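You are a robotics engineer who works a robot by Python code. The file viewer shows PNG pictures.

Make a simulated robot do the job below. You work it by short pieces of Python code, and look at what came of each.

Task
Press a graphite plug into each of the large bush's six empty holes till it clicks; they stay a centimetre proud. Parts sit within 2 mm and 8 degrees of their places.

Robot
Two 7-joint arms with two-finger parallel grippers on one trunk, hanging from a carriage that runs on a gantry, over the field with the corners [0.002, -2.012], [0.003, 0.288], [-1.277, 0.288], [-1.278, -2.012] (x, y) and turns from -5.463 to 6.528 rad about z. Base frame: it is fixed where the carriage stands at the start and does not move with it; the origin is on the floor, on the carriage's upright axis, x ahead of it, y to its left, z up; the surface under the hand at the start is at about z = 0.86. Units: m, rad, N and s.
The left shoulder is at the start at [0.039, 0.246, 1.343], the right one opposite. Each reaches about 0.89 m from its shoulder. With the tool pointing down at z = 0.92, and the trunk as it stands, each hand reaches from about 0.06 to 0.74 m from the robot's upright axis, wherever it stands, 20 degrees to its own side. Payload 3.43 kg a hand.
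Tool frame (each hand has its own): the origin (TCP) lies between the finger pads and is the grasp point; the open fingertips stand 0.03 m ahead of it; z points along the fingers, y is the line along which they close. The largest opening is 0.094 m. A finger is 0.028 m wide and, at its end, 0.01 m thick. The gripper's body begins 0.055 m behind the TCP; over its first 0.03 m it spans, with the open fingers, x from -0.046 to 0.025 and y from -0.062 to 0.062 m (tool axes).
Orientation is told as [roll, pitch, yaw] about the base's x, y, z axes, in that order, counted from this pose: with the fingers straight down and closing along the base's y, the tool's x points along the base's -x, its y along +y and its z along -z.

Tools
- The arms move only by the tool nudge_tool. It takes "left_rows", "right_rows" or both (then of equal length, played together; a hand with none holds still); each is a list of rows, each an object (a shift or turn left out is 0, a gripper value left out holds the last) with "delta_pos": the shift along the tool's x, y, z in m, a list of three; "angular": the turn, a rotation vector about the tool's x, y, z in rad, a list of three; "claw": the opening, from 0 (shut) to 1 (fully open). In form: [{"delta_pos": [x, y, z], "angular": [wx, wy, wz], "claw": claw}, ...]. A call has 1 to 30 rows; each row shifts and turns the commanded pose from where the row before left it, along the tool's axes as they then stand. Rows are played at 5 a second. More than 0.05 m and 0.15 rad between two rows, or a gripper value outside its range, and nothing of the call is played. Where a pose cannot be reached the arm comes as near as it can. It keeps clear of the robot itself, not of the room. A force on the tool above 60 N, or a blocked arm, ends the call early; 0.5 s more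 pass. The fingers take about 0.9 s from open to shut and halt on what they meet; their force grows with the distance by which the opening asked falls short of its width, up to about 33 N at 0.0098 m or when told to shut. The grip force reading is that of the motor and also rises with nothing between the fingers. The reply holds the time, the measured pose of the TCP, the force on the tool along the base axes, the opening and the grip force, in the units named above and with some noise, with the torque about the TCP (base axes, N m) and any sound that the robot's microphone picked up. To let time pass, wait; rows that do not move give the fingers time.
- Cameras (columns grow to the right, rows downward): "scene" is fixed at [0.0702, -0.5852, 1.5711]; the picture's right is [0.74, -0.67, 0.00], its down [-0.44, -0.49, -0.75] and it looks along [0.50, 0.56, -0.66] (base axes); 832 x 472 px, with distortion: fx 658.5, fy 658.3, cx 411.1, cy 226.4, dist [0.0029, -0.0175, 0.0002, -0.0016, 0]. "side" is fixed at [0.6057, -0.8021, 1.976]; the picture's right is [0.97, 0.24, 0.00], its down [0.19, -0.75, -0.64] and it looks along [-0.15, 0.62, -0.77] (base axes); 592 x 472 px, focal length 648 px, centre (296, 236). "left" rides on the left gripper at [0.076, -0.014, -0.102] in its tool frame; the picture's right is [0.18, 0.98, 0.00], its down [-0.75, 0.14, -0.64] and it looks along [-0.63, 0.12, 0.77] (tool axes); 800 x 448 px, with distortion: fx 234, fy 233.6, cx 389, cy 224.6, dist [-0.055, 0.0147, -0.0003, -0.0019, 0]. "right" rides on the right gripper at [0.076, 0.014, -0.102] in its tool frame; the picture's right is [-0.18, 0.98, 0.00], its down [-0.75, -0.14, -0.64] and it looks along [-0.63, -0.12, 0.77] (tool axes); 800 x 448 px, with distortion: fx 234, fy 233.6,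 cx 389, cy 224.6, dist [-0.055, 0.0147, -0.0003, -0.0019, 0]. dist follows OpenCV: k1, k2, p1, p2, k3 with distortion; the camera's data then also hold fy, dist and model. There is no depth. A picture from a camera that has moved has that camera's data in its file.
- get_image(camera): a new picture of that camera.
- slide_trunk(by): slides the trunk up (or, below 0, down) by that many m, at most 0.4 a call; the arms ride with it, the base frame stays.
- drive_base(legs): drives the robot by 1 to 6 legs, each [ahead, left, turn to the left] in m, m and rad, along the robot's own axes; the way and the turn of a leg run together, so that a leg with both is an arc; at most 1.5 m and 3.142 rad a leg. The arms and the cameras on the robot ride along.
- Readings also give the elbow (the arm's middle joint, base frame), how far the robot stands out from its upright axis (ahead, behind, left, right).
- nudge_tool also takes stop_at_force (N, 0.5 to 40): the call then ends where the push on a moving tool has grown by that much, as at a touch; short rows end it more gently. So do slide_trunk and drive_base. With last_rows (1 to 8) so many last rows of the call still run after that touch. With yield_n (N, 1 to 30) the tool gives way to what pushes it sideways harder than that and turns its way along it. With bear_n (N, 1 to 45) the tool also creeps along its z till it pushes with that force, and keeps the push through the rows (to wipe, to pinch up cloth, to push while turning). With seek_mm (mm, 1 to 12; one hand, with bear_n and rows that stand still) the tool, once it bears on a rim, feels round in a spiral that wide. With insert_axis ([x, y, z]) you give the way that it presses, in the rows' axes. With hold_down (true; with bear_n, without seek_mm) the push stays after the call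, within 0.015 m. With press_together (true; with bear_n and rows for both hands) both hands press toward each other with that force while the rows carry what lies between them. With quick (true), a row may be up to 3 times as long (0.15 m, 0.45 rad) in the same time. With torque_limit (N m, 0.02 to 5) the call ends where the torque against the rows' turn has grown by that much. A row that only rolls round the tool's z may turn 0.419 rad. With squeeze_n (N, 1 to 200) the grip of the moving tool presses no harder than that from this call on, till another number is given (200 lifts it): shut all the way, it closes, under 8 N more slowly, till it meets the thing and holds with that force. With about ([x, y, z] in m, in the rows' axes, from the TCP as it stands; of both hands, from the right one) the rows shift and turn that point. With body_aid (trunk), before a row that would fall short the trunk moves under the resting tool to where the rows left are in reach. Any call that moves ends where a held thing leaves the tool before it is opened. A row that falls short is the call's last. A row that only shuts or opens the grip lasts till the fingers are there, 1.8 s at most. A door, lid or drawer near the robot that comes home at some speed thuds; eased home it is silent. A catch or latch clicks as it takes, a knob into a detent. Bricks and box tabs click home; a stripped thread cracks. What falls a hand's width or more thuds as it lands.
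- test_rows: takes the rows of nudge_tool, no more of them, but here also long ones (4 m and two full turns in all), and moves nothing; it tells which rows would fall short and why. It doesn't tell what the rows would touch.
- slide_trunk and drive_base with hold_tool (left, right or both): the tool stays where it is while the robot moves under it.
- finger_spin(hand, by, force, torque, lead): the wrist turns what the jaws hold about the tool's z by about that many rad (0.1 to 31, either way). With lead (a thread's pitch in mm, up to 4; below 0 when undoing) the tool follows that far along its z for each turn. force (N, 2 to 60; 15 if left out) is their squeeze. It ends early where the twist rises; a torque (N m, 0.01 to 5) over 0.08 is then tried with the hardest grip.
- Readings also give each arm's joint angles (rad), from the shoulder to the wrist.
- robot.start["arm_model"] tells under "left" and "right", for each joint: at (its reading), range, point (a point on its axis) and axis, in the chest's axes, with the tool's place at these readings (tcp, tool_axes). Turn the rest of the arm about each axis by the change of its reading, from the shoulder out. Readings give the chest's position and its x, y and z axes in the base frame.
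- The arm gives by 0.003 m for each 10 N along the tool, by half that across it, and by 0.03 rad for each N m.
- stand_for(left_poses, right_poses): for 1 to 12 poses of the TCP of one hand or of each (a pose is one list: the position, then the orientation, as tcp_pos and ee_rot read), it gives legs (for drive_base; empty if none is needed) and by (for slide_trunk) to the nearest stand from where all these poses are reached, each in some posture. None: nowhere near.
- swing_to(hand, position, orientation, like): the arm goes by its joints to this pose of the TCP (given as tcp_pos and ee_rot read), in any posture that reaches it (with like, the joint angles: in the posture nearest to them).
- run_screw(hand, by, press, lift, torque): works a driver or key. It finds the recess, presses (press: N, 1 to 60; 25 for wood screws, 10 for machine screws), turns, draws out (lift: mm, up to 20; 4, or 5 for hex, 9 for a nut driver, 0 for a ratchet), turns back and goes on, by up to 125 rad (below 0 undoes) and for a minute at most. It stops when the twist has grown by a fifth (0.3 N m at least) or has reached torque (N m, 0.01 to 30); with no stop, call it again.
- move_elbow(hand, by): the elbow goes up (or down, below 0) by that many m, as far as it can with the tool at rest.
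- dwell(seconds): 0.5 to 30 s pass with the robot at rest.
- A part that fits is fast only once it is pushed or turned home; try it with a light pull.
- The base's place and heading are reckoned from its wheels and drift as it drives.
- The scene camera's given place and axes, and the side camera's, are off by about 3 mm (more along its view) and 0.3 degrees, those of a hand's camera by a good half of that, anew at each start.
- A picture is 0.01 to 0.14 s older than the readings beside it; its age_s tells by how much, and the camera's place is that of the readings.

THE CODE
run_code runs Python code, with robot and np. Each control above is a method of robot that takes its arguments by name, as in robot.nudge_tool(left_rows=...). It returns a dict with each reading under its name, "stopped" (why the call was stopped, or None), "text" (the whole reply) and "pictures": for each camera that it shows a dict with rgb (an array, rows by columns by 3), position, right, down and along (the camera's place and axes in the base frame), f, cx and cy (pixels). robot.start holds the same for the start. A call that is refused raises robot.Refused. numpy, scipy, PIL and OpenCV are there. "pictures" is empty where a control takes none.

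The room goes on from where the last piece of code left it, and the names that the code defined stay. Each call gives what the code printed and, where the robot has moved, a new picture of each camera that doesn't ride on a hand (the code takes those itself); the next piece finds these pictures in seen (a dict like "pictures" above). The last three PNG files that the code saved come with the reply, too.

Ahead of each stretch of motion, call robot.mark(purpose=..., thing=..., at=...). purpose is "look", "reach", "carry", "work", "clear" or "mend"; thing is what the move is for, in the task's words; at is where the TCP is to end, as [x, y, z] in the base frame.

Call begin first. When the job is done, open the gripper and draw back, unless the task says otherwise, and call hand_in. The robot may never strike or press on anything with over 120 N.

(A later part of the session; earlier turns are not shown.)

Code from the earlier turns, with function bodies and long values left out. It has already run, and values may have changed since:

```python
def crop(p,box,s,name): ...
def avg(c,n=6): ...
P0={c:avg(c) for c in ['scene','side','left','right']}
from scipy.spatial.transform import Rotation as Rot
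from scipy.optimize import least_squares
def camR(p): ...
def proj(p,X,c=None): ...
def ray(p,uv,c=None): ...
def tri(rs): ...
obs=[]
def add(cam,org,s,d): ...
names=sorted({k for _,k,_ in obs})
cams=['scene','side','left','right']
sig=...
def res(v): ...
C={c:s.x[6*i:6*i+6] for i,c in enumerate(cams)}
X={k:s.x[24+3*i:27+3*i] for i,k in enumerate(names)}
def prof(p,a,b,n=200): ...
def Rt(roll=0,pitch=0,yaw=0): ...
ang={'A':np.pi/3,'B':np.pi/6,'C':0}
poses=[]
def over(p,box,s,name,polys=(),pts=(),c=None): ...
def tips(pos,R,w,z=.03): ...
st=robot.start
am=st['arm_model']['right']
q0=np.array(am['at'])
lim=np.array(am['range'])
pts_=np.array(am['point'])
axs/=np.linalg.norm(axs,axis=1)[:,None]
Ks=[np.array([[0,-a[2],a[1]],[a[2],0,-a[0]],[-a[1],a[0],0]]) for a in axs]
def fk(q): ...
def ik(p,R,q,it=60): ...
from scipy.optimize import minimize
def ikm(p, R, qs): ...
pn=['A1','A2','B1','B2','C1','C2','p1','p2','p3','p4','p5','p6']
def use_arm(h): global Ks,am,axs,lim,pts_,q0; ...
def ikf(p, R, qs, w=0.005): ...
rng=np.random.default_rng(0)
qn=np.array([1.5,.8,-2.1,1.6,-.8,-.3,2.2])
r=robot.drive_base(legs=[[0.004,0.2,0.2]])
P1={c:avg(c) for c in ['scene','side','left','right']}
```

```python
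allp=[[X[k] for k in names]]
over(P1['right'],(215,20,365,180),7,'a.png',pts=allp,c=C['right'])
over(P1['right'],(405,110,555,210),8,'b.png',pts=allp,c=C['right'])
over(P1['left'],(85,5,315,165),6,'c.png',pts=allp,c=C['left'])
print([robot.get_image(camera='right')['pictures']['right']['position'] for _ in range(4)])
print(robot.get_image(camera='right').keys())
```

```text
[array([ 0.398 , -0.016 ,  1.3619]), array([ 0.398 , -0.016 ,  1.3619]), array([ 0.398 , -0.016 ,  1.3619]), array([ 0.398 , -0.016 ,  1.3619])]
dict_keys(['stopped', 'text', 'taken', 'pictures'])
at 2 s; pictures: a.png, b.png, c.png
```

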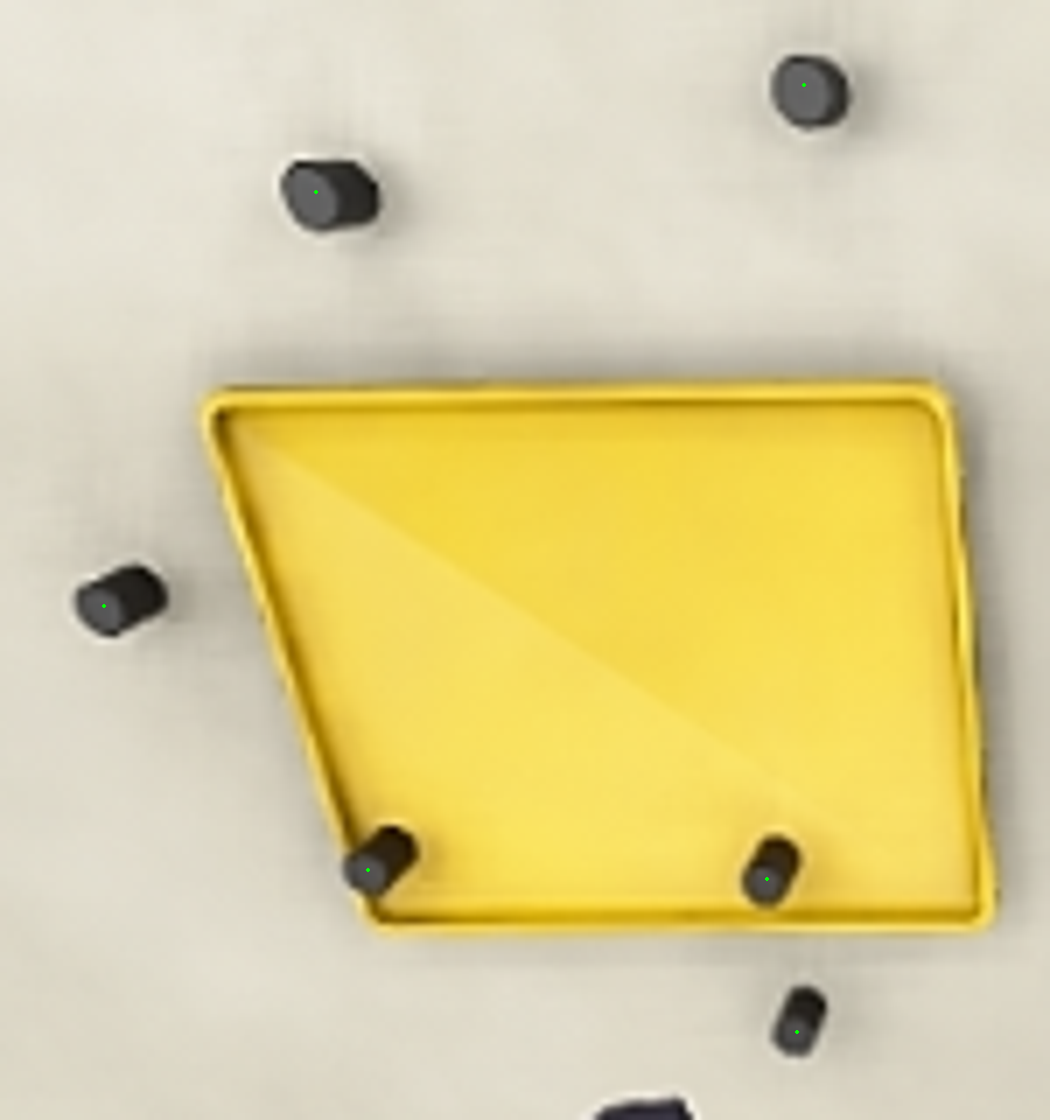

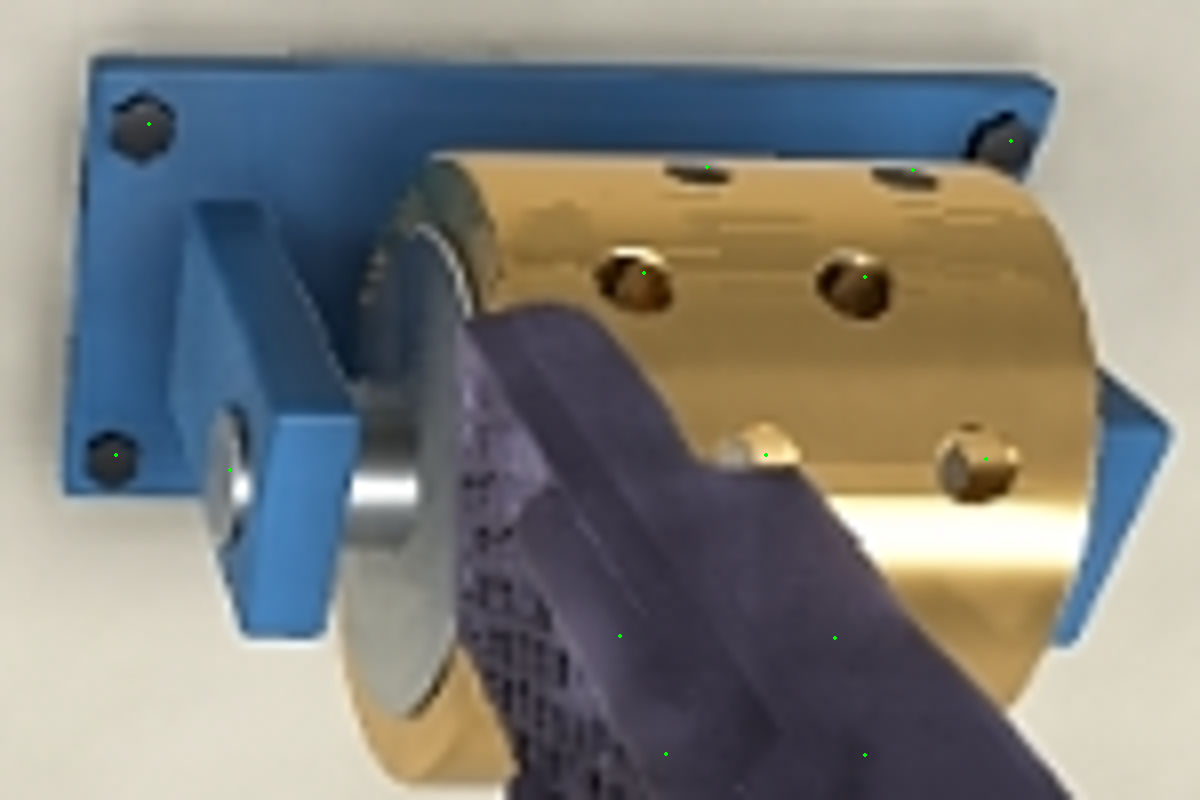

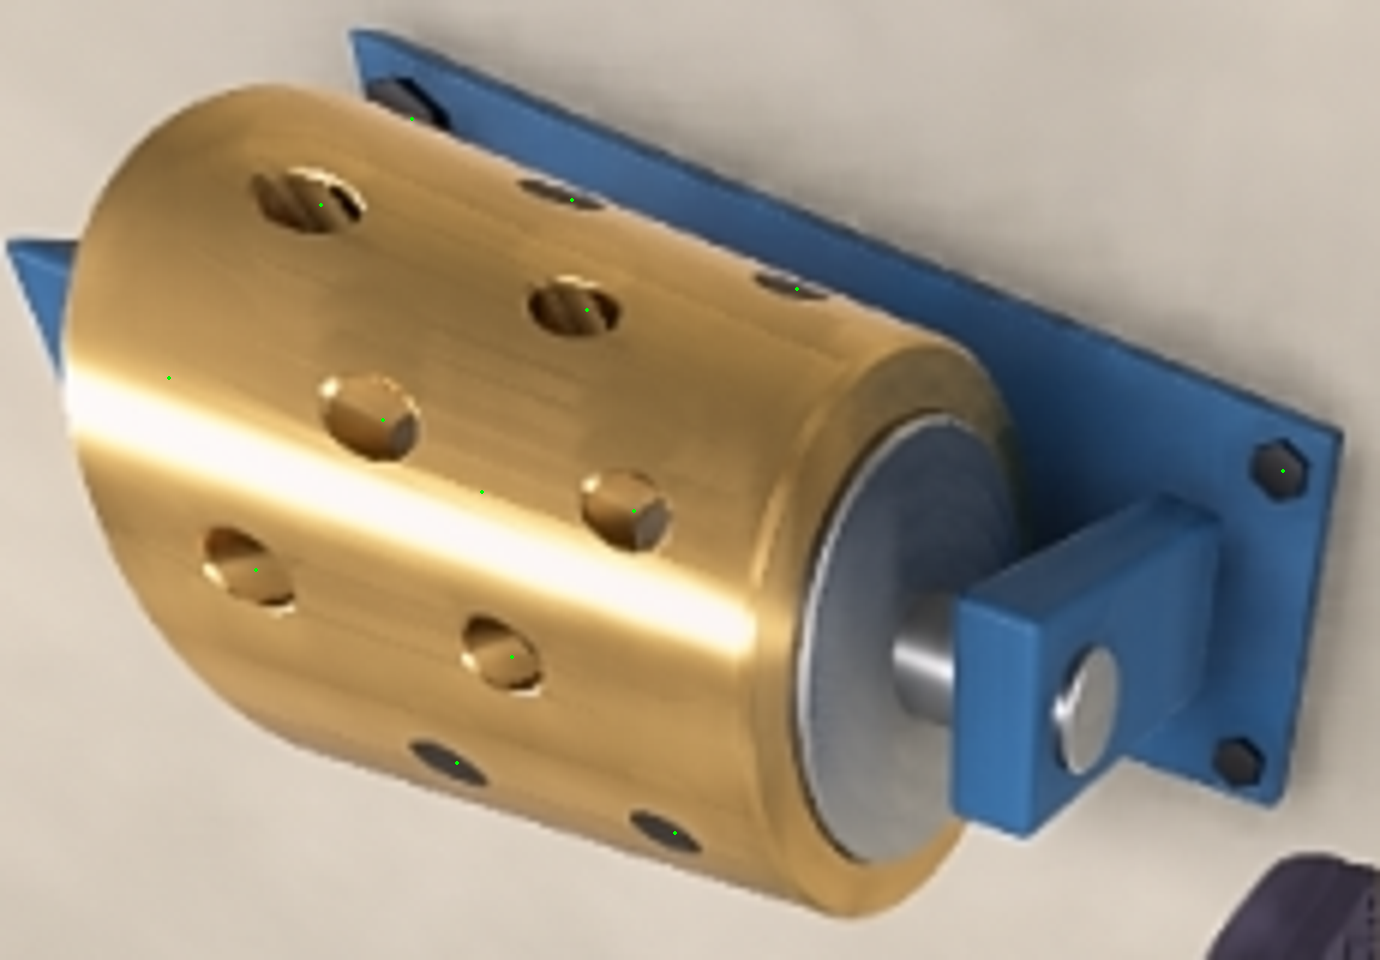

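```python
views={c:(P0[c],c,True) for c in cams}
views['r1']=(P1['right'],'right',False); views['l1']=(P1['left'],'left',False)
add('r1',(215,20),7,dict(p1=(804,91),p2=(311,196),p3=(101,608),p4=(366,873),p5=(765,883),p6=(794,1035)))
add('r1',(405,110),8,dict(b1=(145,130),b2=(113,461),A1=(636,280),A2=(855,285),B2=(978,465),Z1=(699,173),Z2=(906,178)))
add('l1',(85,5),6,dict(A1=(308,201),A2=(574,306),B1=(370,416),B2=(626,509),C1=(250,569),C2=(502,656),D1=(449,763),D2=(667,831),b3=(1279,470)))
def BA(show=True):
    global X,C,VC
    names=sorted({k for _,k,_ in obs}); vs=list(views); nv=len(vs); o=27+6*nv
    def unpack(v):
        C={c:v[6*i:6*i+6] for i,c in enumerate(cams)}; VC={}
        for i,w in enumerate(vs):
            p,c,old=views[w]; cc=C[c]+v[27+6*i:33+6*i]
            if old:
                R=camR(p); d=np.r_[v[24:26],0]+np.cross([0,0,v[26]],p['position']); cc=cc+np.r_[R.T@d,R.T@[0,0,v[26]]]
            VC[w]=cc
        return C,VC,{k:v[o+3*i:o+3+3*i] for i,k in enumerate(names)}
    grp={w:([k for c,k,_ in obs if c==w],np.array([uv for c,_,uv in obs if c==w])) for w in vs}
    def res(v):
        C,VC,Xx=unpack(v)
        r=[((proj(views[w][0],np.array([Xx[k] for k in grp[w][0]]),VC[w])-grp[w][1])/0.3).ravel() for w in vs]
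        r+=[C[c]/sig[c] for c in cams]+[v[24:27]/[.002,.002,.003],(v[27:o].reshape(-1,6)/([.0006]*3+[.001]*3)).ravel()]
        r+=[np.array([Xx[k][2]-Xx['p1'][2] for k in['p2','p3','p6']]+[Xx['p4'][2]-Xx['p5'][2]])/.0001]
        return np.concatenate(r)
    s=least_squares(res,np.r_[np.zeros(o),np.concatenate([X[k] for k in names])],x_scale=0.001)
    C,VC,X=unpack(s.x); sd=np.sqrt(np.diag(np.linalg.inv(s.jac.T@s.jac)))
    print('chi2',s.cost*2,len(s.fun)-len(s.x),'drift',s.x[24:27],'right',C['right'])
    if show:
        for i,k in enumerate(names):
            if k[0] in 'ABCDpa': print(k,X[k],sd[o+3*i:o+3+3*i])
BA()
Rb=np.array(r['chest axes']).T; tb=np.array(r['chest position'])
def Rh(k,yaw): return Rot.from_euler('y',-ang[k[0]]).as_matrix()@Rt(0,0,yaw)
def nh(k): a=ang[k[0]]; return np.array([-np.sin(a),0,np.cos(a)])
for k in pn:
    if k[0]=='p': p_,R_=X[k]+[0,0,.08],Rt(0,0,.6)
    else: p_,R_=X[k]+nh(k)*.04,Rh(k,.9)
    q,m,e=ikm(Rb.T@(p_-tb),Rb.T@R_,qn); print(k,q.round(2),round(m,2),round(e,4),(Rb@fk(q)[2][3]+tb).round(2))
```

```text
chi2 51.55178308227793 124 drift [ 0.0002 -0.0006 -0.0005] right [ 0.0003 -0.0001 -0.0014 -0.0028 -0.0008  0.0036]
A1 [0.5316 0.1347 1.0095] [0.0013 0.0012 0.0017]
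A2 [0.5316 0.179  1.0092] [0.0014 0.0012 0.0018]
B1 [0.5571 0.1568 1.0353] [0.0014 0.0012 0.0017]
B2 [0.557  0.2009 1.0353] [0.0014 0.0012 0.0017]
C1 [0.5924 0.1346 1.0442] [0.0014 0.0012 0.0017]
C2 [0.5925 0.1788 1.0441] [0.0014 0.0012 0.0017]
D1 [0.6275 0.1567 1.0353] [0.0015 0.0012 0.0017]
D2 [0.6274 0.2011 1.0351] [0.0015 0.0012 0.0017]
ax [0.5922 0.0665 0.9743] [0.0015 0.0015 0.002 ]
p1 [ 0.3956 -0.1102  0.8812] [0.0014 0.0014 0.002 ]
p2 [ 0.4146 -0.2309  0.8812] [0.0014 0.0015 0.002 ]
p3 [ 0.5065 -0.321   0.8812] [0.0016 0.0017 0.002 ]
p4 [ 0.5804 -0.2686  0.8852] [0.0016 0.0016 0.002 ]
p5 [ 0.5843 -0.1494  0.8851] [0.0015 0.0014 0.002 ]
p6 [ 0.6362 -0.1494  0.8812] [0.0016 0.0015 0.002 ]
A1 [ 0.92  0.72 -1.36  2.13 -1.08 -1.57  1.69] 0.38 0.0 [ 0.33 -0.19  1.18]
A2 [ 1.21  0.65 -1.92  2.1   0.3  -1.59  0.75] 0.41 0.0 [ 0.37 -0.16  1.23]
B1 [ 1.96  0.42 -2.18  1.93 -1.08 -0.34  2.33] 0.39 0.0 [ 0.39 -0.09  1.45]
B2 [ 1.96  0.28 -2.18  1.85 -1.08 -0.29  2.39] 0.39 0.0 [ 0.39 -0.04  1.45]
C1 [ 1.94  0.34 -2.22  1.37 -1.12  0.44  1.88] 0.34 0.0 [ 0.4  -0.06  1.44]
C2 [ 1.92  0.23 -2.22  1.28 -1.12  0.48  1.92] 0.35 0.0 [ 0.4  -0.02  1.44]
p1 [ 1.79  1.28 -2.24  2.11 -1.14 -0.18  1.94] 0.33 0.0 [ 0.25 -0.32  1.35]
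p2 [ 1.9   1.51 -2.29  1.89 -1.19 -0.1   1.52] 0.28 0.0 [ 0.18 -0.36  1.34]
p3 [ 1.76  1.31 -2.22  1.36 -1.12  0.14  1.23] 0.34 0.0 [ 0.24 -0.33  1.35]
p4 [ 1.69  1.05 -2.2   1.15 -1.1   0.26  1.31] 0.36 0.0 [ 0.31 -0.27  1.35]
p5 [ 1.71  0.93 -2.19  1.35 -1.09  0.19  1.61] 0.38 0.0 [ 0.34 -0.24  1.35]
p6 [ 1.63  0.76 -2.19  1.04 -1.09  0.32  1.51] 0.38 0.0 [ 0.37 -0.2   1.34]
at 2 s; pictures: none, as the robot has not moved
```

```python
tp=X['p1']+[0,0,.11]
qt,m,e=ikm(Rb.T@(tp-tb),Rb.T@Rt(0,0,.6),qn); print(qt,m)
for t in np.linspace(0,1,11):
    x,Rc,Pj,_=fk(q0+(qt-q0)*t); print(round(t,1),Rb@x+tb,Rb@Rc[:,2],Rb@Pj[3]+tb)
def rows_between(p0,R0,path,claw=None):
    rows=[]
    for i,(p,R) in enumerate(path):
        d=dict(delta_pos=[float(v) for v in R0.T@(p-p0)],angular=[float(v) for v in Rot.from_matrix(R0.T@R).as_rotvec()])
        if claw is not None: d['claw']=float(claw[i] if np.ndim(claw) else claw)
        rows.append(d); p0,R0=p,R
    return rows
def slerp(R0,R1,t): return R0@Rot.from_rotvec(t*Rot.from_matrix(R0.T@R1).as_rotvec()).as_matrix()
def line(p0,R0,p1,R1,n): return [(p0+(p1-p0)*t,slerp(R0,R1,t)) for t in np.arange(1,n+1)/n]
def pose(r): return np.array(r['right_tcp_pos']),Rt(*r['right_ee_rot'])
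p_,R_=pose(r)
path=line(p_,R_,X['p1']+[0,0,.022],Rt(0,0,.6),9); path+=line(*path[-1],X['C1']+[0,0,.1],Rh('C1',.9),9)
print(robot.test_rows(right_rows=rows_between(p_,R_,path))['text'])
```

```text
[ 1.9379  1.297  -2.3015  2.1602 -1.2019 -0.1228  1.9705] 0.2641350331147661
0.0 [ 0.4756 -0.0147  1.2585] [ 0.0001 -0.0002 -1.    ] [ 0.2509 -0.2085  1.5744]
0.1 [ 0.4787 -0.1138  1.2663] [ 0.088  -0.0108 -0.9961] [ 0.1971 -0.255   1.5704]
0.2 [ 0.4613 -0.1917  1.2513] [ 0.1334  0.0084 -0.991 ] [ 0.1503 -0.2961  1.5469]
0.3 [ 0.4372 -0.2387  1.2136] [ 0.1479  0.0576 -0.9873] [ 0.1162 -0.3294  1.5084]
0.4 [ 0.4166 -0.2519  1.1621] [ 0.1394  0.127  -0.9821] [ 0.0988 -0.3534  1.4614]
0.5 [ 0.4039 -0.2352  1.1085] [ 0.1124  0.1986 -0.9736] [ 0.0994 -0.3673  1.4136]
0.6 [ 0.3978 -0.1988  1.0624] [ 0.0712  0.2513 -0.9653] [ 0.1164 -0.3717  1.3724]
0.7 [ 0.3947 -0.156   1.0282] [ 0.0247  0.2658 -0.9637] [ 0.1457 -0.3678  1.3441]
0.8 [ 0.3924 -0.1204  1.0058] [-0.0127  0.2295 -0.9732] [ 0.1813 -0.3577  1.3327]
0.9 [ 0.3919 -0.1029  0.9934] [-0.0245  0.139  -0.99  ] [ 0.2167 -0.3435  1.3396]
1.0 [ 0.3956 -0.1102  0.9912] [ 0.  0. -1.] [ 0.2454 -0.3275  1.3638]
right hand would fall short: row 16, 17, 18 (row 16: joint 1, 2 at its end (1 is at the shoulder); short by 0.006 m and 0.0 rad; another posture of the arm reaches the last pose; with body_aid the robot looks for a place from which the rows are in reach)
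at 2 s; pictures: scene, side
```

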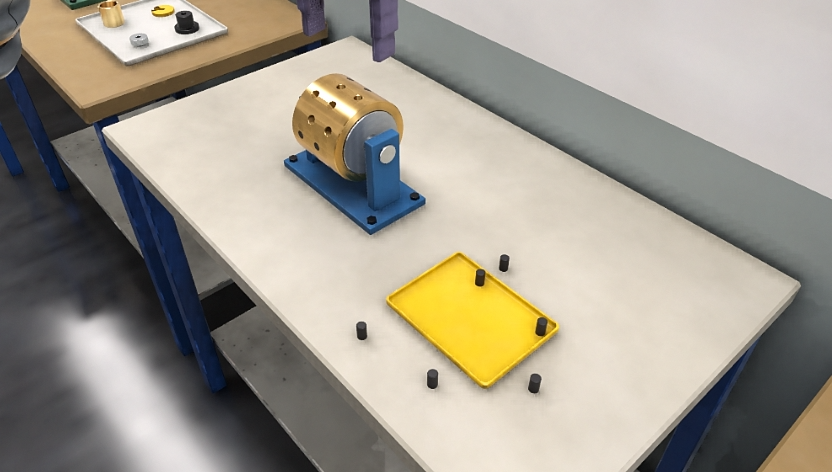

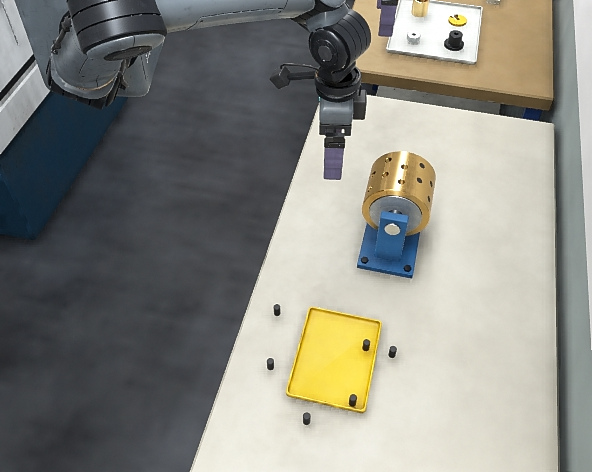

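```python
tp=X['p1']+[0,0,.10]
qt,m,e=ikm(Rb.T@(tp-tb),Rb.T@Rt(0,0,.6),qn)
robot.mark(purpose='reach',thing='graphite plug 1',at=[float(v) for v in X['p1']+[0,0,.022]])
r=robot.swing_to(hand='right',position=[float(v) for v in tp],orientation=[0,0,.6],like=[float(v) for v in qt])
def show(r):
    print('\n'.join(l for l in r['text'].split('\n') if not l.startswith(('left_','stands','chest axes','robot x','trunk tr'))), '\nstopped:',r['stopped'])
show(r); print(tp)
cmd=(tp.copy(),Rt(0,0,.6))
P2={c:avg(c,4) for c in ['scene','right']}
def circ(c,n,rad,N=36):
    n=np.array(n,float); u=np.cross(n,[0,1,0]); u/=np.linalg.norm(u); v=np.cross(n,u)
    return [c+rad*(np.cos(t)*u+np.sin(t)*v) for t in np.linspace(0,2*np.pi,N+1)]
pl=[circ(X[k]-[0,0,d],[0,0,1],.0068) for k in pn[6:] for d in (0,.024)]
over(P2['right'],(0,0,800,448),2,'a.png',pl,c=C['right'])
u=proj(P2['right'],X['p1'],C['right'])[0].astype(int); box=(u[0]-30,u[1]-35,u[0]+30,u[1]+25); print(box)
over(P2['right'],box,14,'b.png',pl,c=C['right'])
```

```text
clock: 7.0
right_tcp_pos: [0.395, -0.11, 0.9803]
right_ee_rot: [0.001, -0.001, 0.602]
right_ft_force: [-0.3, 0.0, -0.6]
right_wrist_torque: [-0.02, 0.01, 0.02]
right_grip_width: 0.094
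right_grasp_force: 0.1
right_joint angles: [1.738, 1.314, -2.117, 2.133, -1.22, -0.166, 1.941]
right_elbow: [0.2452, -0.3274, 1.35]
chest position: [-0.0159, 0.1985, 1.347] 
stopped: None
[ 0.3956 -0.1102  0.9812]
(np.int64(358), np.int64(110), np.int64(418), np.int64(170))
at 7 s; pictures: scene, side, a.png, b.png
```

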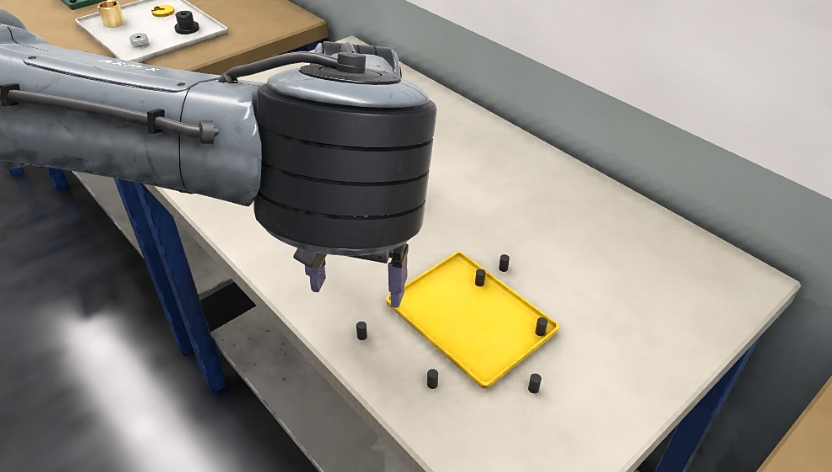

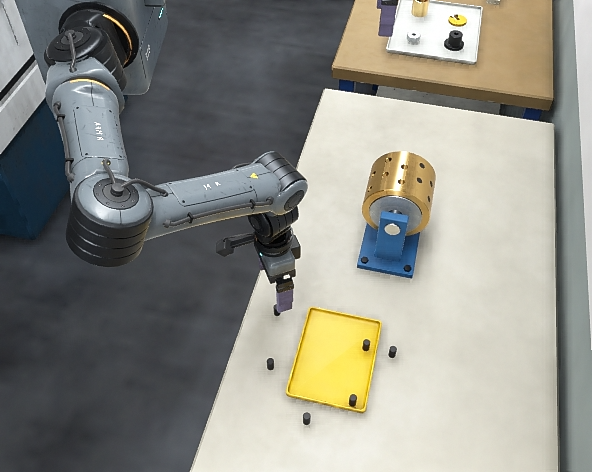

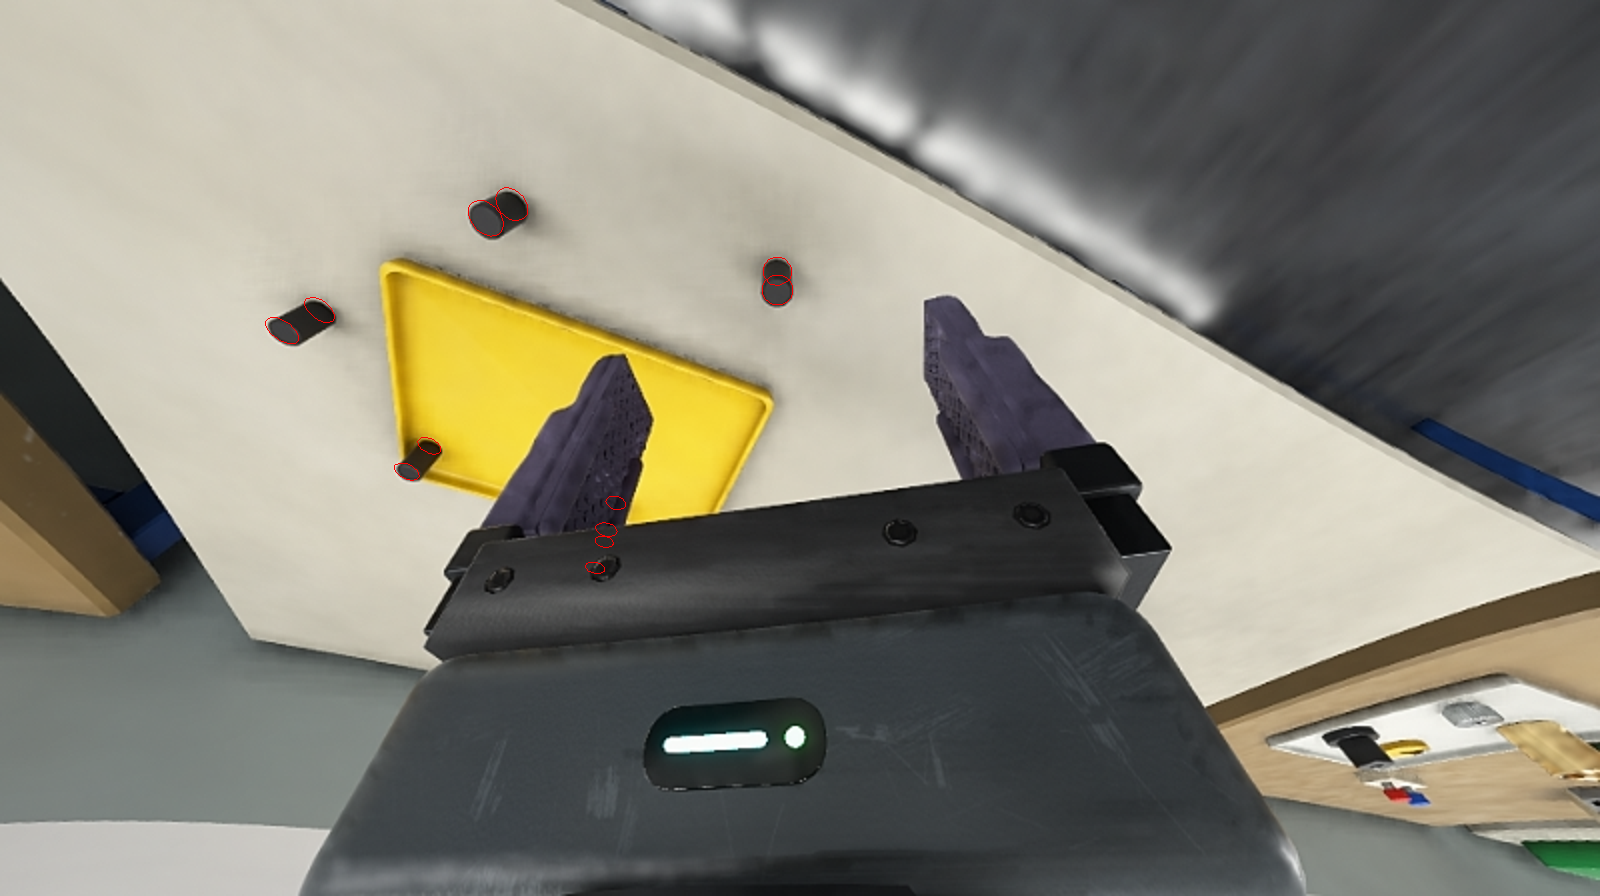

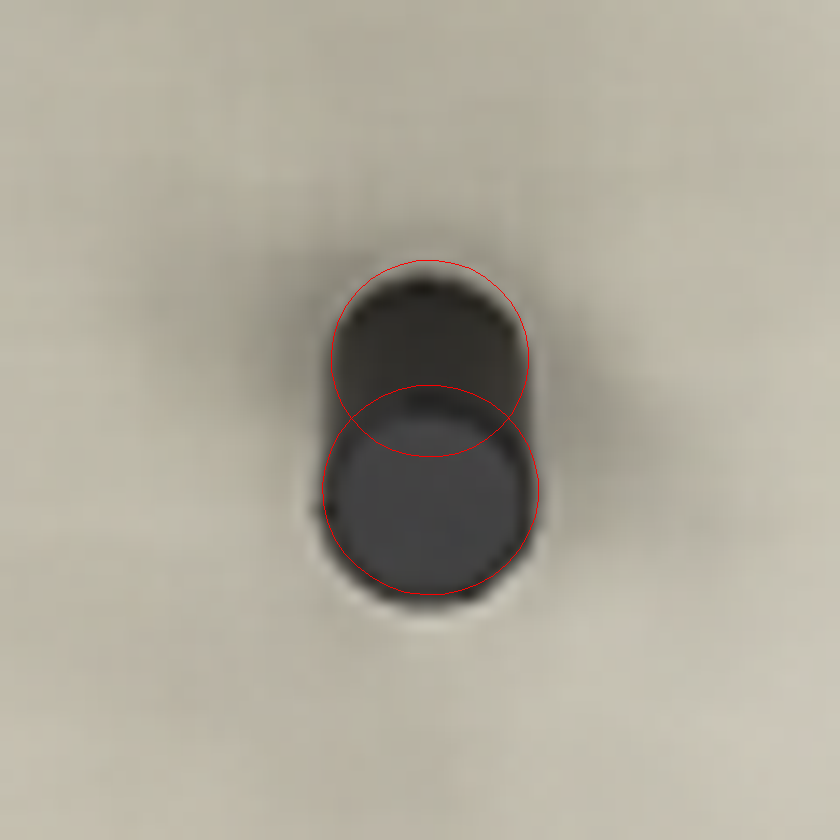

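```python
over(P2['right'],(125,85,275,250),7,'a.png',pts=[[X[k] for k in pn[6:]]],c=C['right'])
P2['side']=avg('side',4)
over(P2['scene'],(300,255,420,350),10,'b.png',tips(*pose(r),.094)+pl,c=VC['scene'])
over(P2['side'],(255,275,305,325),16,'c.png',tips(*pose(r),.094)+pl,c=VC['side'])
```

```text
at 7 s; pictures: a.png, b.png, c.png
```

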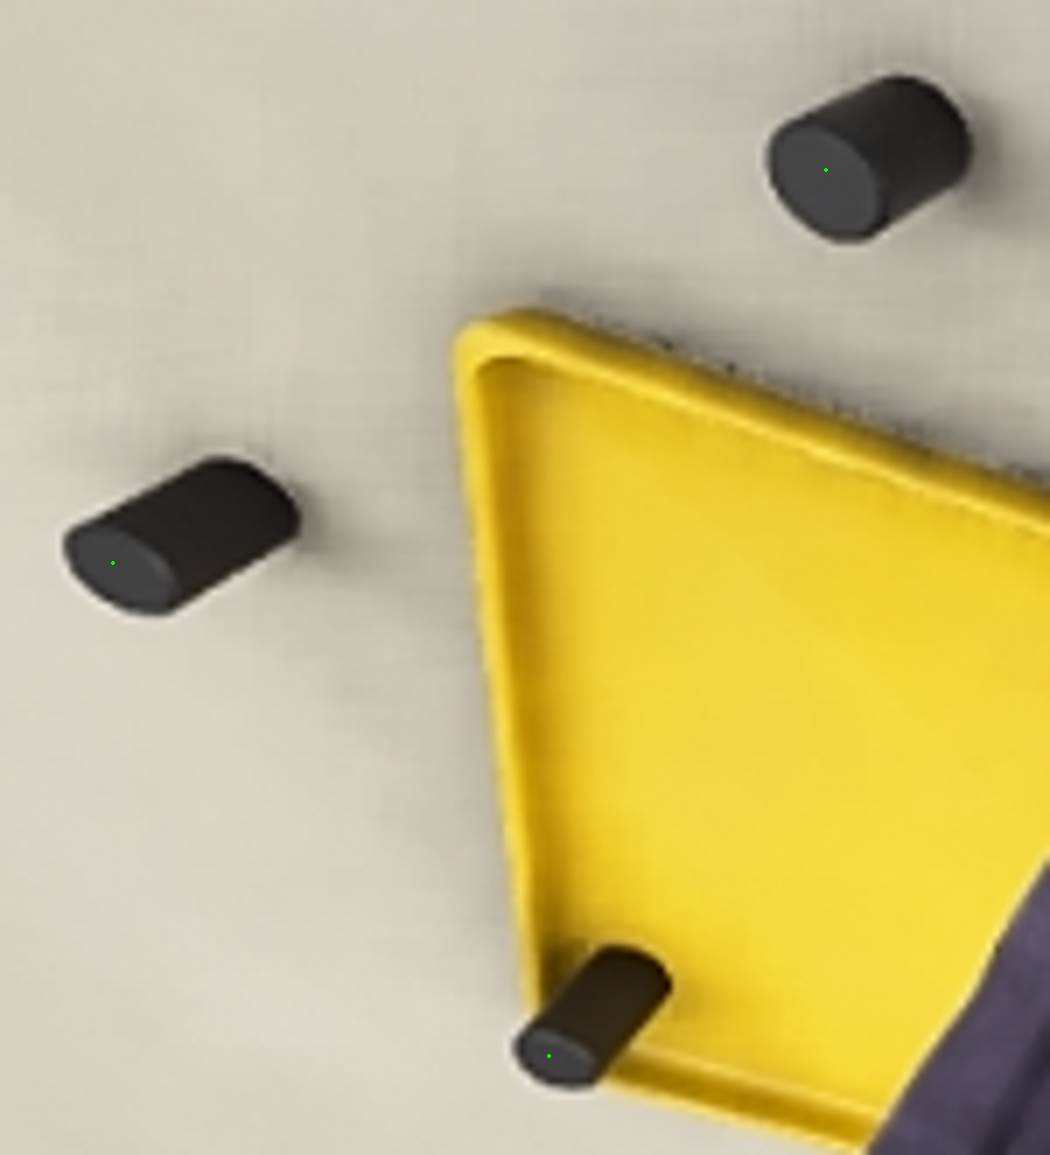

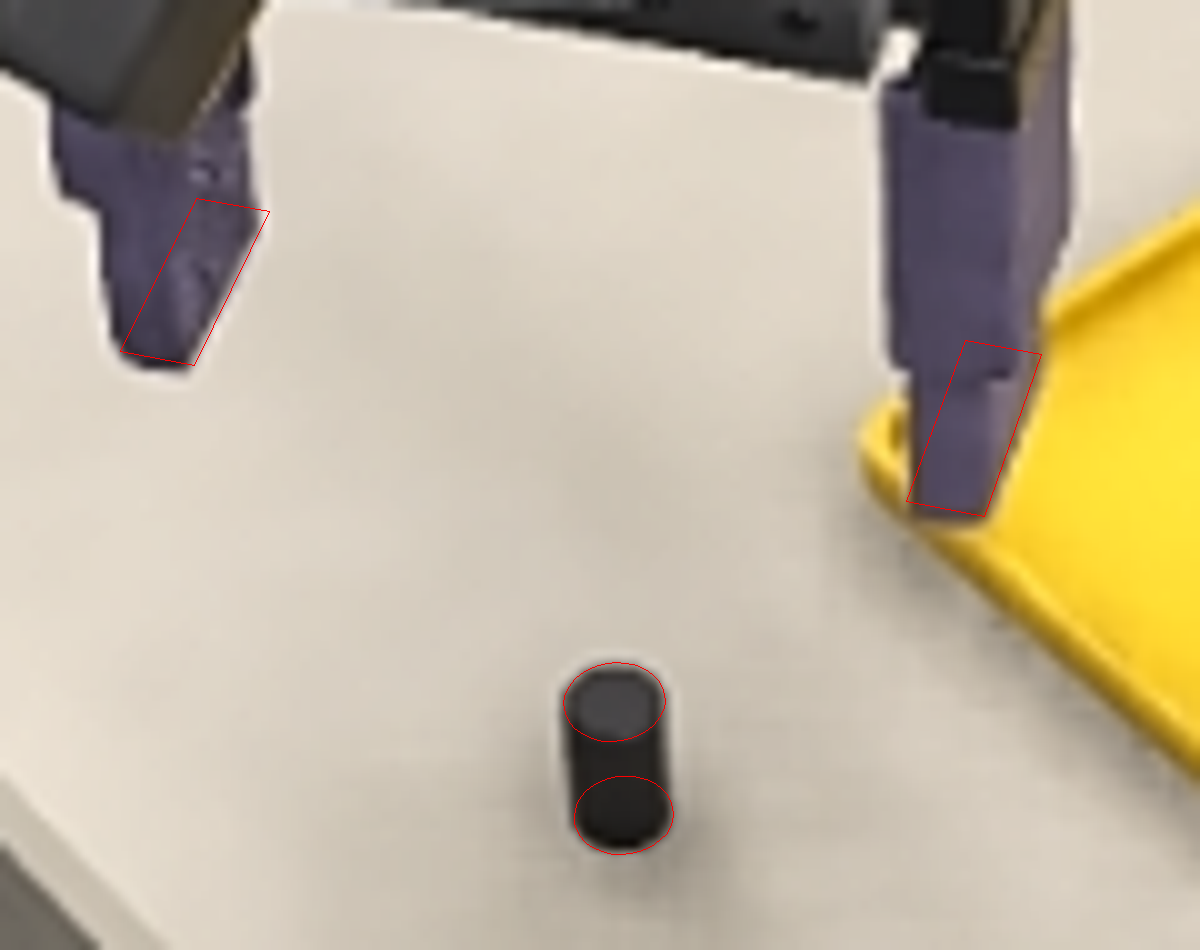

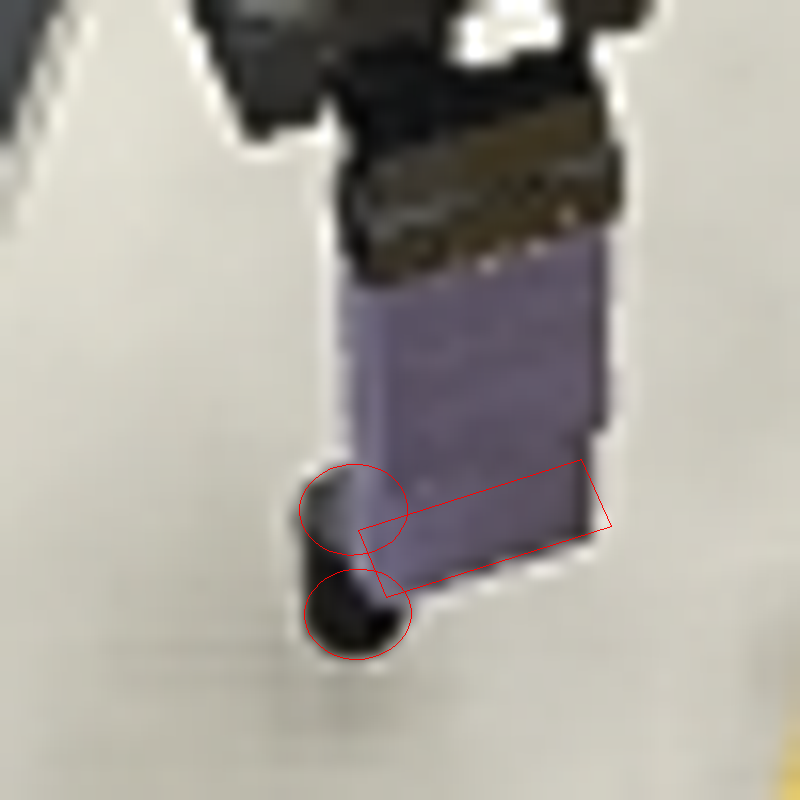

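```python
views['r2']=(P2['right'],'right',False)
add('r2',(358,110),14,dict(p1=(429,503)))
add('r2',(125,85),7,dict(p2=(827,182),p3=(120,569),p4=(556,1059)))
BA()
def bez(ctrl,t):
    c=np.array(ctrl)
    while len(c)>1: c=c[:-1]*(1-t)+c[1:]*t
    return c[0]
def arc(p0,R0,p1,R1,d0,d1,step=.042,rs=(.05,.95)):
    ctrl=[p0,p0+d0,p1+d1,p1]; ts=np.linspace(0,1,400); Q=np.array([bez(ctrl,t) for t in ts]); S=np.r_[0,np.cumsum(np.linalg.norm(np.diff(Q,axis=0),axis=1))]
    for n in range(3,31):
        w=np.ones(n); w[0]=.35; w[1]=.75; w[-2]=min(w[-2],.75); w[-1]=.35; u=np.cumsum(w)/w.sum()
        path=[(np.array([np.interp(s*S[-1],S,Q[:,j]) for j in range(3)]),slerp(R0,R1,np.clip((s-rs[0])/(rs[1]-rs[0]),0,1))) for s in u]
        rw=rows_between(p0,R0,path)
        if max(np.linalg.norm(x['delta_pos']) for x in rw)<=step and max(np.linalg.norm(x['angular']) for x in rw)<=.13: return path
    raise Exception('long')
up=np.array([0,0,1.])
for k in ['C2','B2','A1']:
    g=X['p1']+[0,0,.022]
    path=line(*cmd,g,cmd[1],3); path+=arc(g,cmd[1],X[k]+nh(k)*.075,Rh(k,.9),up*.17,nh(k)*.10)
    print(k,len(path),robot.test_rows(right_rows=rows_between(*cmd,path))['text'])
    print(np.array([p+R[:,2]*.046 for p,R in path[-8:]]))
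```

```text
chi2 55.36590223663057 132 drift [ 0.0005 -0.0006 -0.    ] right [ 0.0007 -0.0002 -0.0017 -0.0037 -0.001   0.0035]
A1 [0.5319 0.1351 1.0096] [0.0012 0.001  0.0014]
A2 [0.5319 0.1794 1.0092] [0.0012 0.0011 0.0014]
B1 [0.5574 0.1572 1.0355] [0.0012 0.001  0.0014]
B2 [0.5573 0.2013 1.0354] [0.0012 0.0011 0.0014]
C1 [0.5927 0.1351 1.0443] [0.0012 0.001  0.0014]
C2 [0.5928 0.1793 1.0442] [0.0012 0.0011 0.0014]
D1 [0.6278 0.1571 1.0355] [0.0013 0.0011 0.0014]
D2 [0.6276 0.2015 1.0353] [0.0013 0.0011 0.0014]
ax [0.5926 0.067  0.9744] [0.0013 0.0014 0.0017]
p1 [ 0.3961 -0.1099  0.8813] [0.0011 0.0011 0.0016]
p2 [ 0.4154 -0.2307  0.8814] [0.0011 0.0011 0.0016]
p3 [ 0.5071 -0.3206  0.8813] [0.0012 0.0012 0.0016]
p4 [ 0.581  -0.268   0.8851] [0.0013 0.0012 0.0016]
p5 [ 0.5849 -0.1489  0.8851] [0.0013 0.0011 0.0016]
p6 [ 0.6368 -0.1489  0.8813] [0.0013 0.0011 0.0016]
C2 17 every row is in reach
[[0.4736 0.0041 1.0453]
 [0.493  0.0325 1.0652]
 [0.5132 0.0622 1.0821]
 [0.5342 0.0931 1.0957]
 [0.556  0.1252 1.1045]
 [0.5782 0.1578 1.1037]
 [0.5912 0.177  1.0868]
 [0.5928 0.1793 1.0732]]
B2 16 every row is in reach
[[ 0.4358 -0.0016  1.0261]
 [ 0.4484  0.0324  1.0475]
 [ 0.4621  0.0682  1.0654]
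 [ 0.4774  0.1052  1.0793]
 [ 0.4948  0.1429  1.0878]
 [ 0.516   0.1795  1.0868]
 [ 0.5349  0.199   1.0723]
 [ 0.5428  0.2013  1.0606]]
A1 15 right hand would fall short: row 9, 10, 12, 13 (row 9: joint 4, 5 at its end (1 is at the shoulder); short by 0.005 m and 0.017 rad; another posture of the arm reaches the last pose; with body_aid the robot looks for a place from which the rows are in reach)
[[ 0.4136 -0.0452  0.9872]
 [ 0.4198 -0.0141  1.0078]
 [ 0.4275  0.0196  1.0236]
 [ 0.4376  0.0547  1.0346]
 [ 0.4517  0.0896  1.0403]
 [ 0.4733  0.1204  1.0385]
 [ 0.4959  0.1337  1.0303]
 [ 0.5068  0.1351  1.0241]]
at 7 s; pictures: scene, side
```

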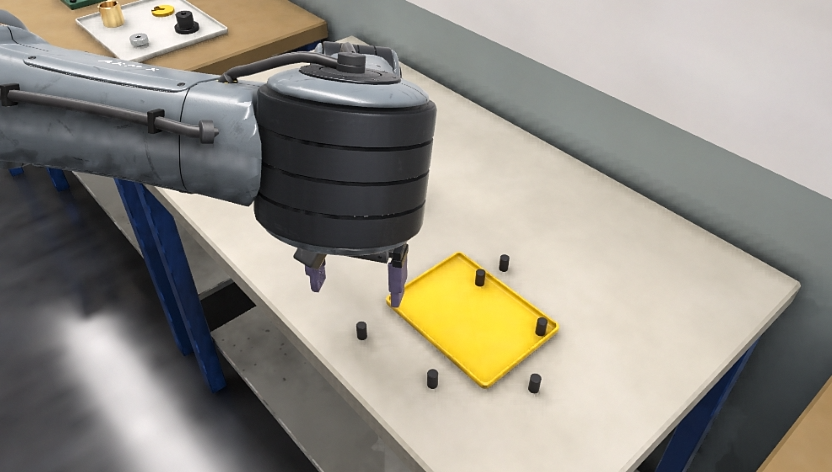

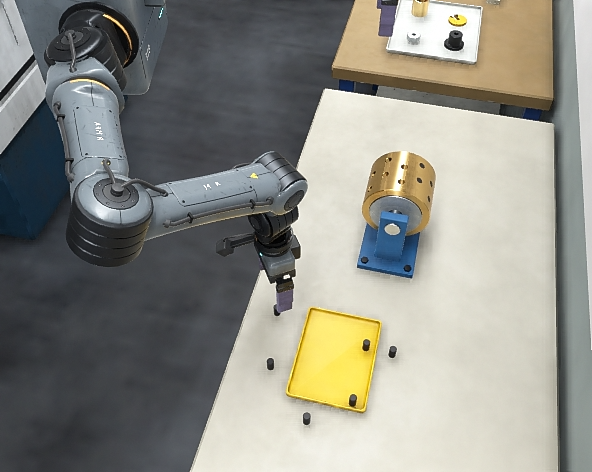

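```python
def go(path,claw=None,**kw):
    global cmd,r
    r=robot.nudge_tool(right_rows=rows_between(*cmd,path,claw),**kw); cmd=path[-1]; show(r)
    p,R=pose(r); print('err',(p-cmd[0])*1000,Rot.from_matrix(R@cmd[1].T).as_rotvec()); return r
g=X['p1']+[0,0,.0232]
R_=Rt(0,0,.6); p0=cmd[0]
go([(p0+(g-p0)*t,R_) for t in (.2,.5,.78,.94,1)],claw=[.75,.55,.4,.34,.34])
P3={c:avg(c,4) for c in ['scene','right','side']}
pl=[circ(X[k]-[0,0,d],[0,0,1],.007) for k in pn[6:] for d in (0,.024)]
tt=tips(*pose(r),r['right_grip_width'])
over(P3['right'],(340,140,450,230),10,'a.png',pl+tt,c=C['right'])
over(P3['scene'],(335,295,390,350),16,'b.png',pl+tt,c=VC['scene'])
```

```text
clock: 8.2
right_tcp_pos: [0.3953, -0.1084, 0.9042]
right_ee_rot: [-0.002, 0.007, 0.602]
right_ft_force: [-0.4, 0.3, 0.5]
right_wrist_torque: [0.0, -0.01, -0.01]
right_grip_width: 0.0321
right_grasp_force: 0.1
right_joint angles: [1.545, 1.22, -2.159, 1.993, -1.009, -0.244, 1.869]
right_elbow: [0.2703, -0.3085, 1.3279]
right joints allow a turn about the tool's z of: [1.047, -4.887]
chest position: [-0.0158, 0.1985, 1.347] 
stopped: None
err [-0.7654  1.4908 -0.3226] [-0.0056  0.0046  0.002 ]
at 8 s; pictures: scene, side, a.png, b.png
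```

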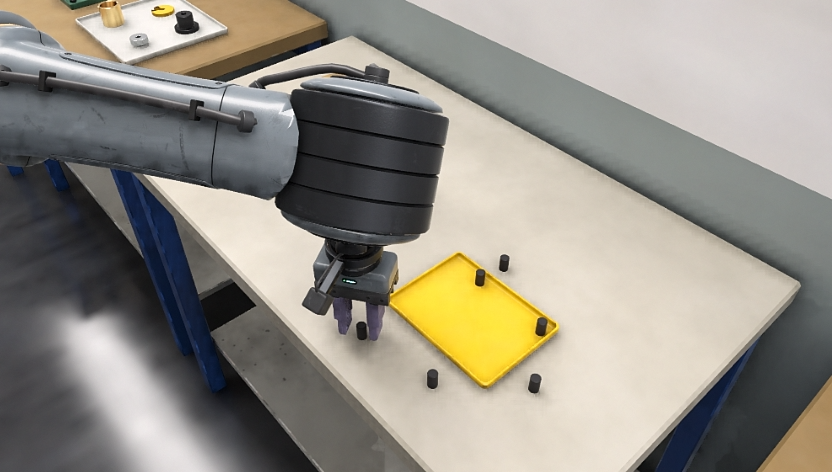

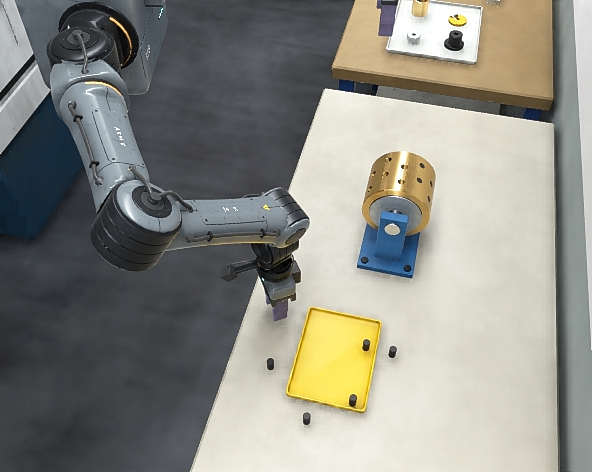

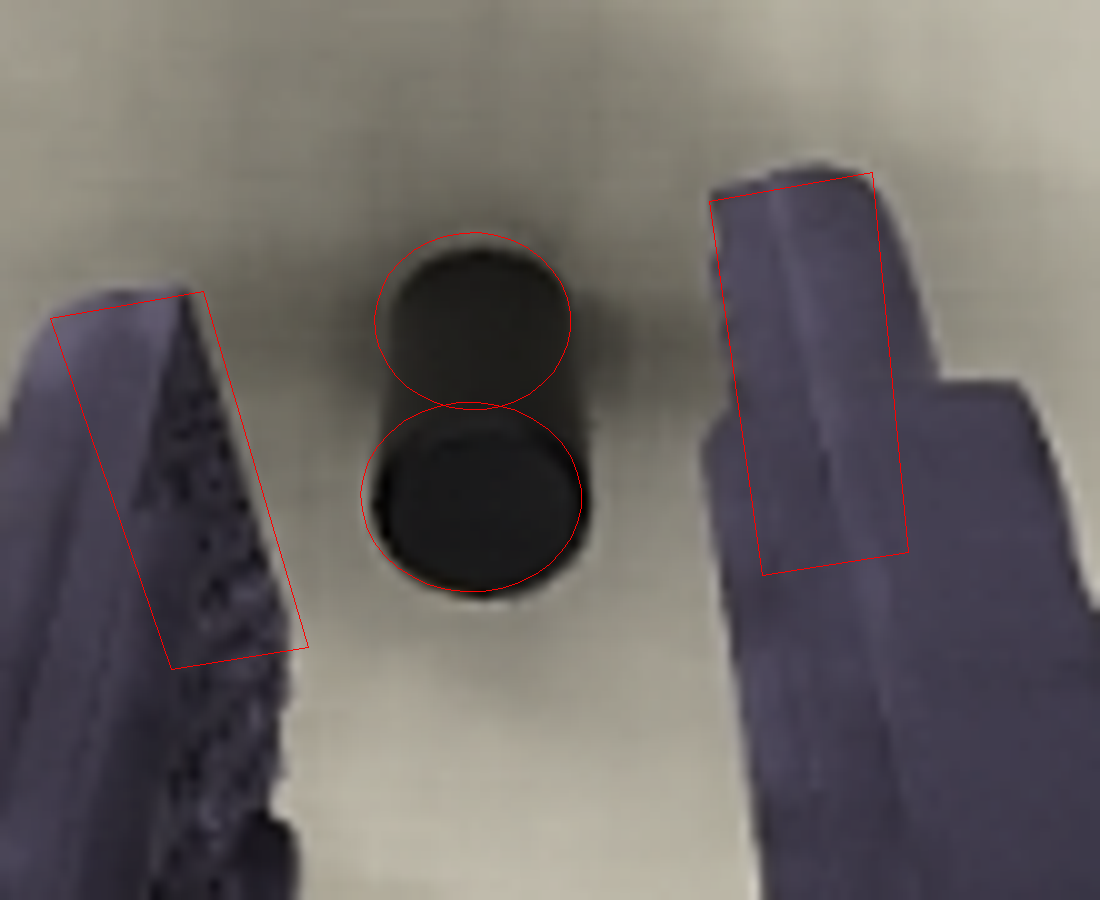

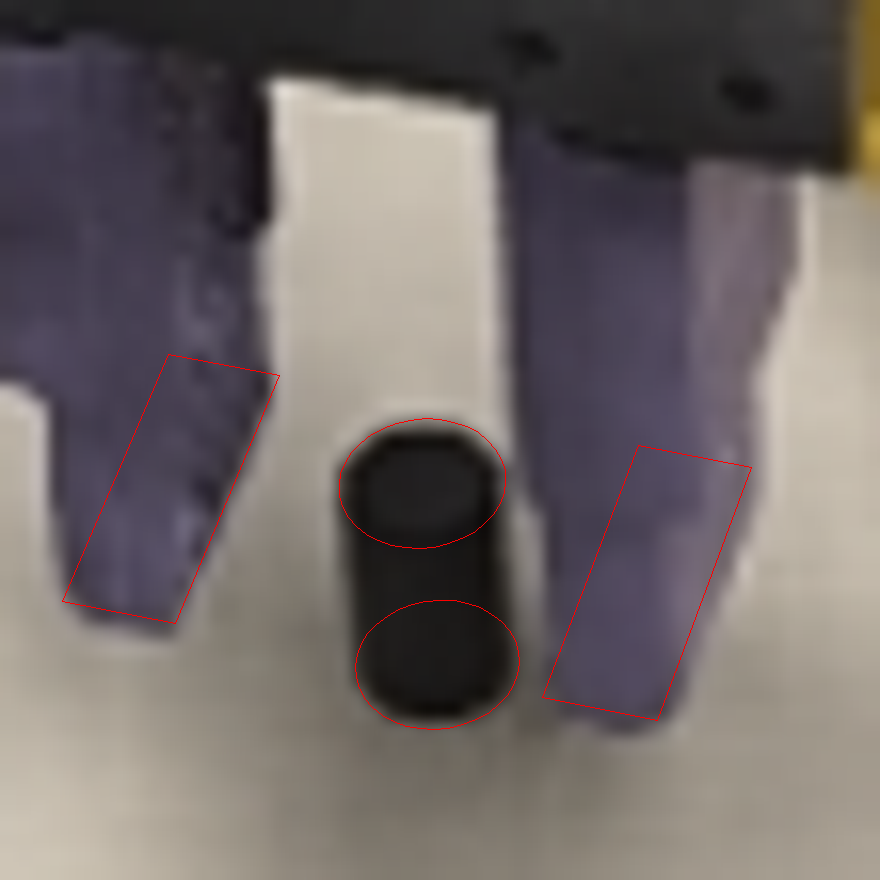

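```python
g2=cmd[0]+cmd[1]@np.array([0,-.0005,-.0007])
go([(g2,cmd[1])]*2,claw=[.25,0])
P4={c:avg(c,4) for c in ['scene','right']}
tt=tips(*pose(r),r['right_grip_width'])
over(P4['right'],(340,140,450,230),10,'a.png',pl+tt,c=C['right'])
over(P4['scene'],(335,295,390,350),16,'b.png',pl+tt,c=VC['scene'])
grasp=pose(r)
```

```text
clock: 9.2
right_tcp_pos: [0.3959, -0.1099, 0.9053]
right_ee_rot: [0.001, -0.003, 0.602]
right_ft_force: [0.2, 0.1, -0.1]
right_wrist_torque: [0.0, 0.01, 0.02]
right_grip_width: 0.0127
right_grasp_force: 32.8
right_joint angles: [1.545, 1.229, -2.157, 1.997, -1.002, -0.246, 1.861]
right_elbow: [0.2669, -0.3121, 1.3271]
right joints allow a turn about the tool's z of: [1.047, -4.887]
chest position: [-0.0157, 0.1985, 1.347] 
stopped: None
err [-0.4477  0.4034  0.0774] [ 0.0025 -0.0019  0.002 ]
at 9 s; pictures: scene, side, a.png, b.png
```

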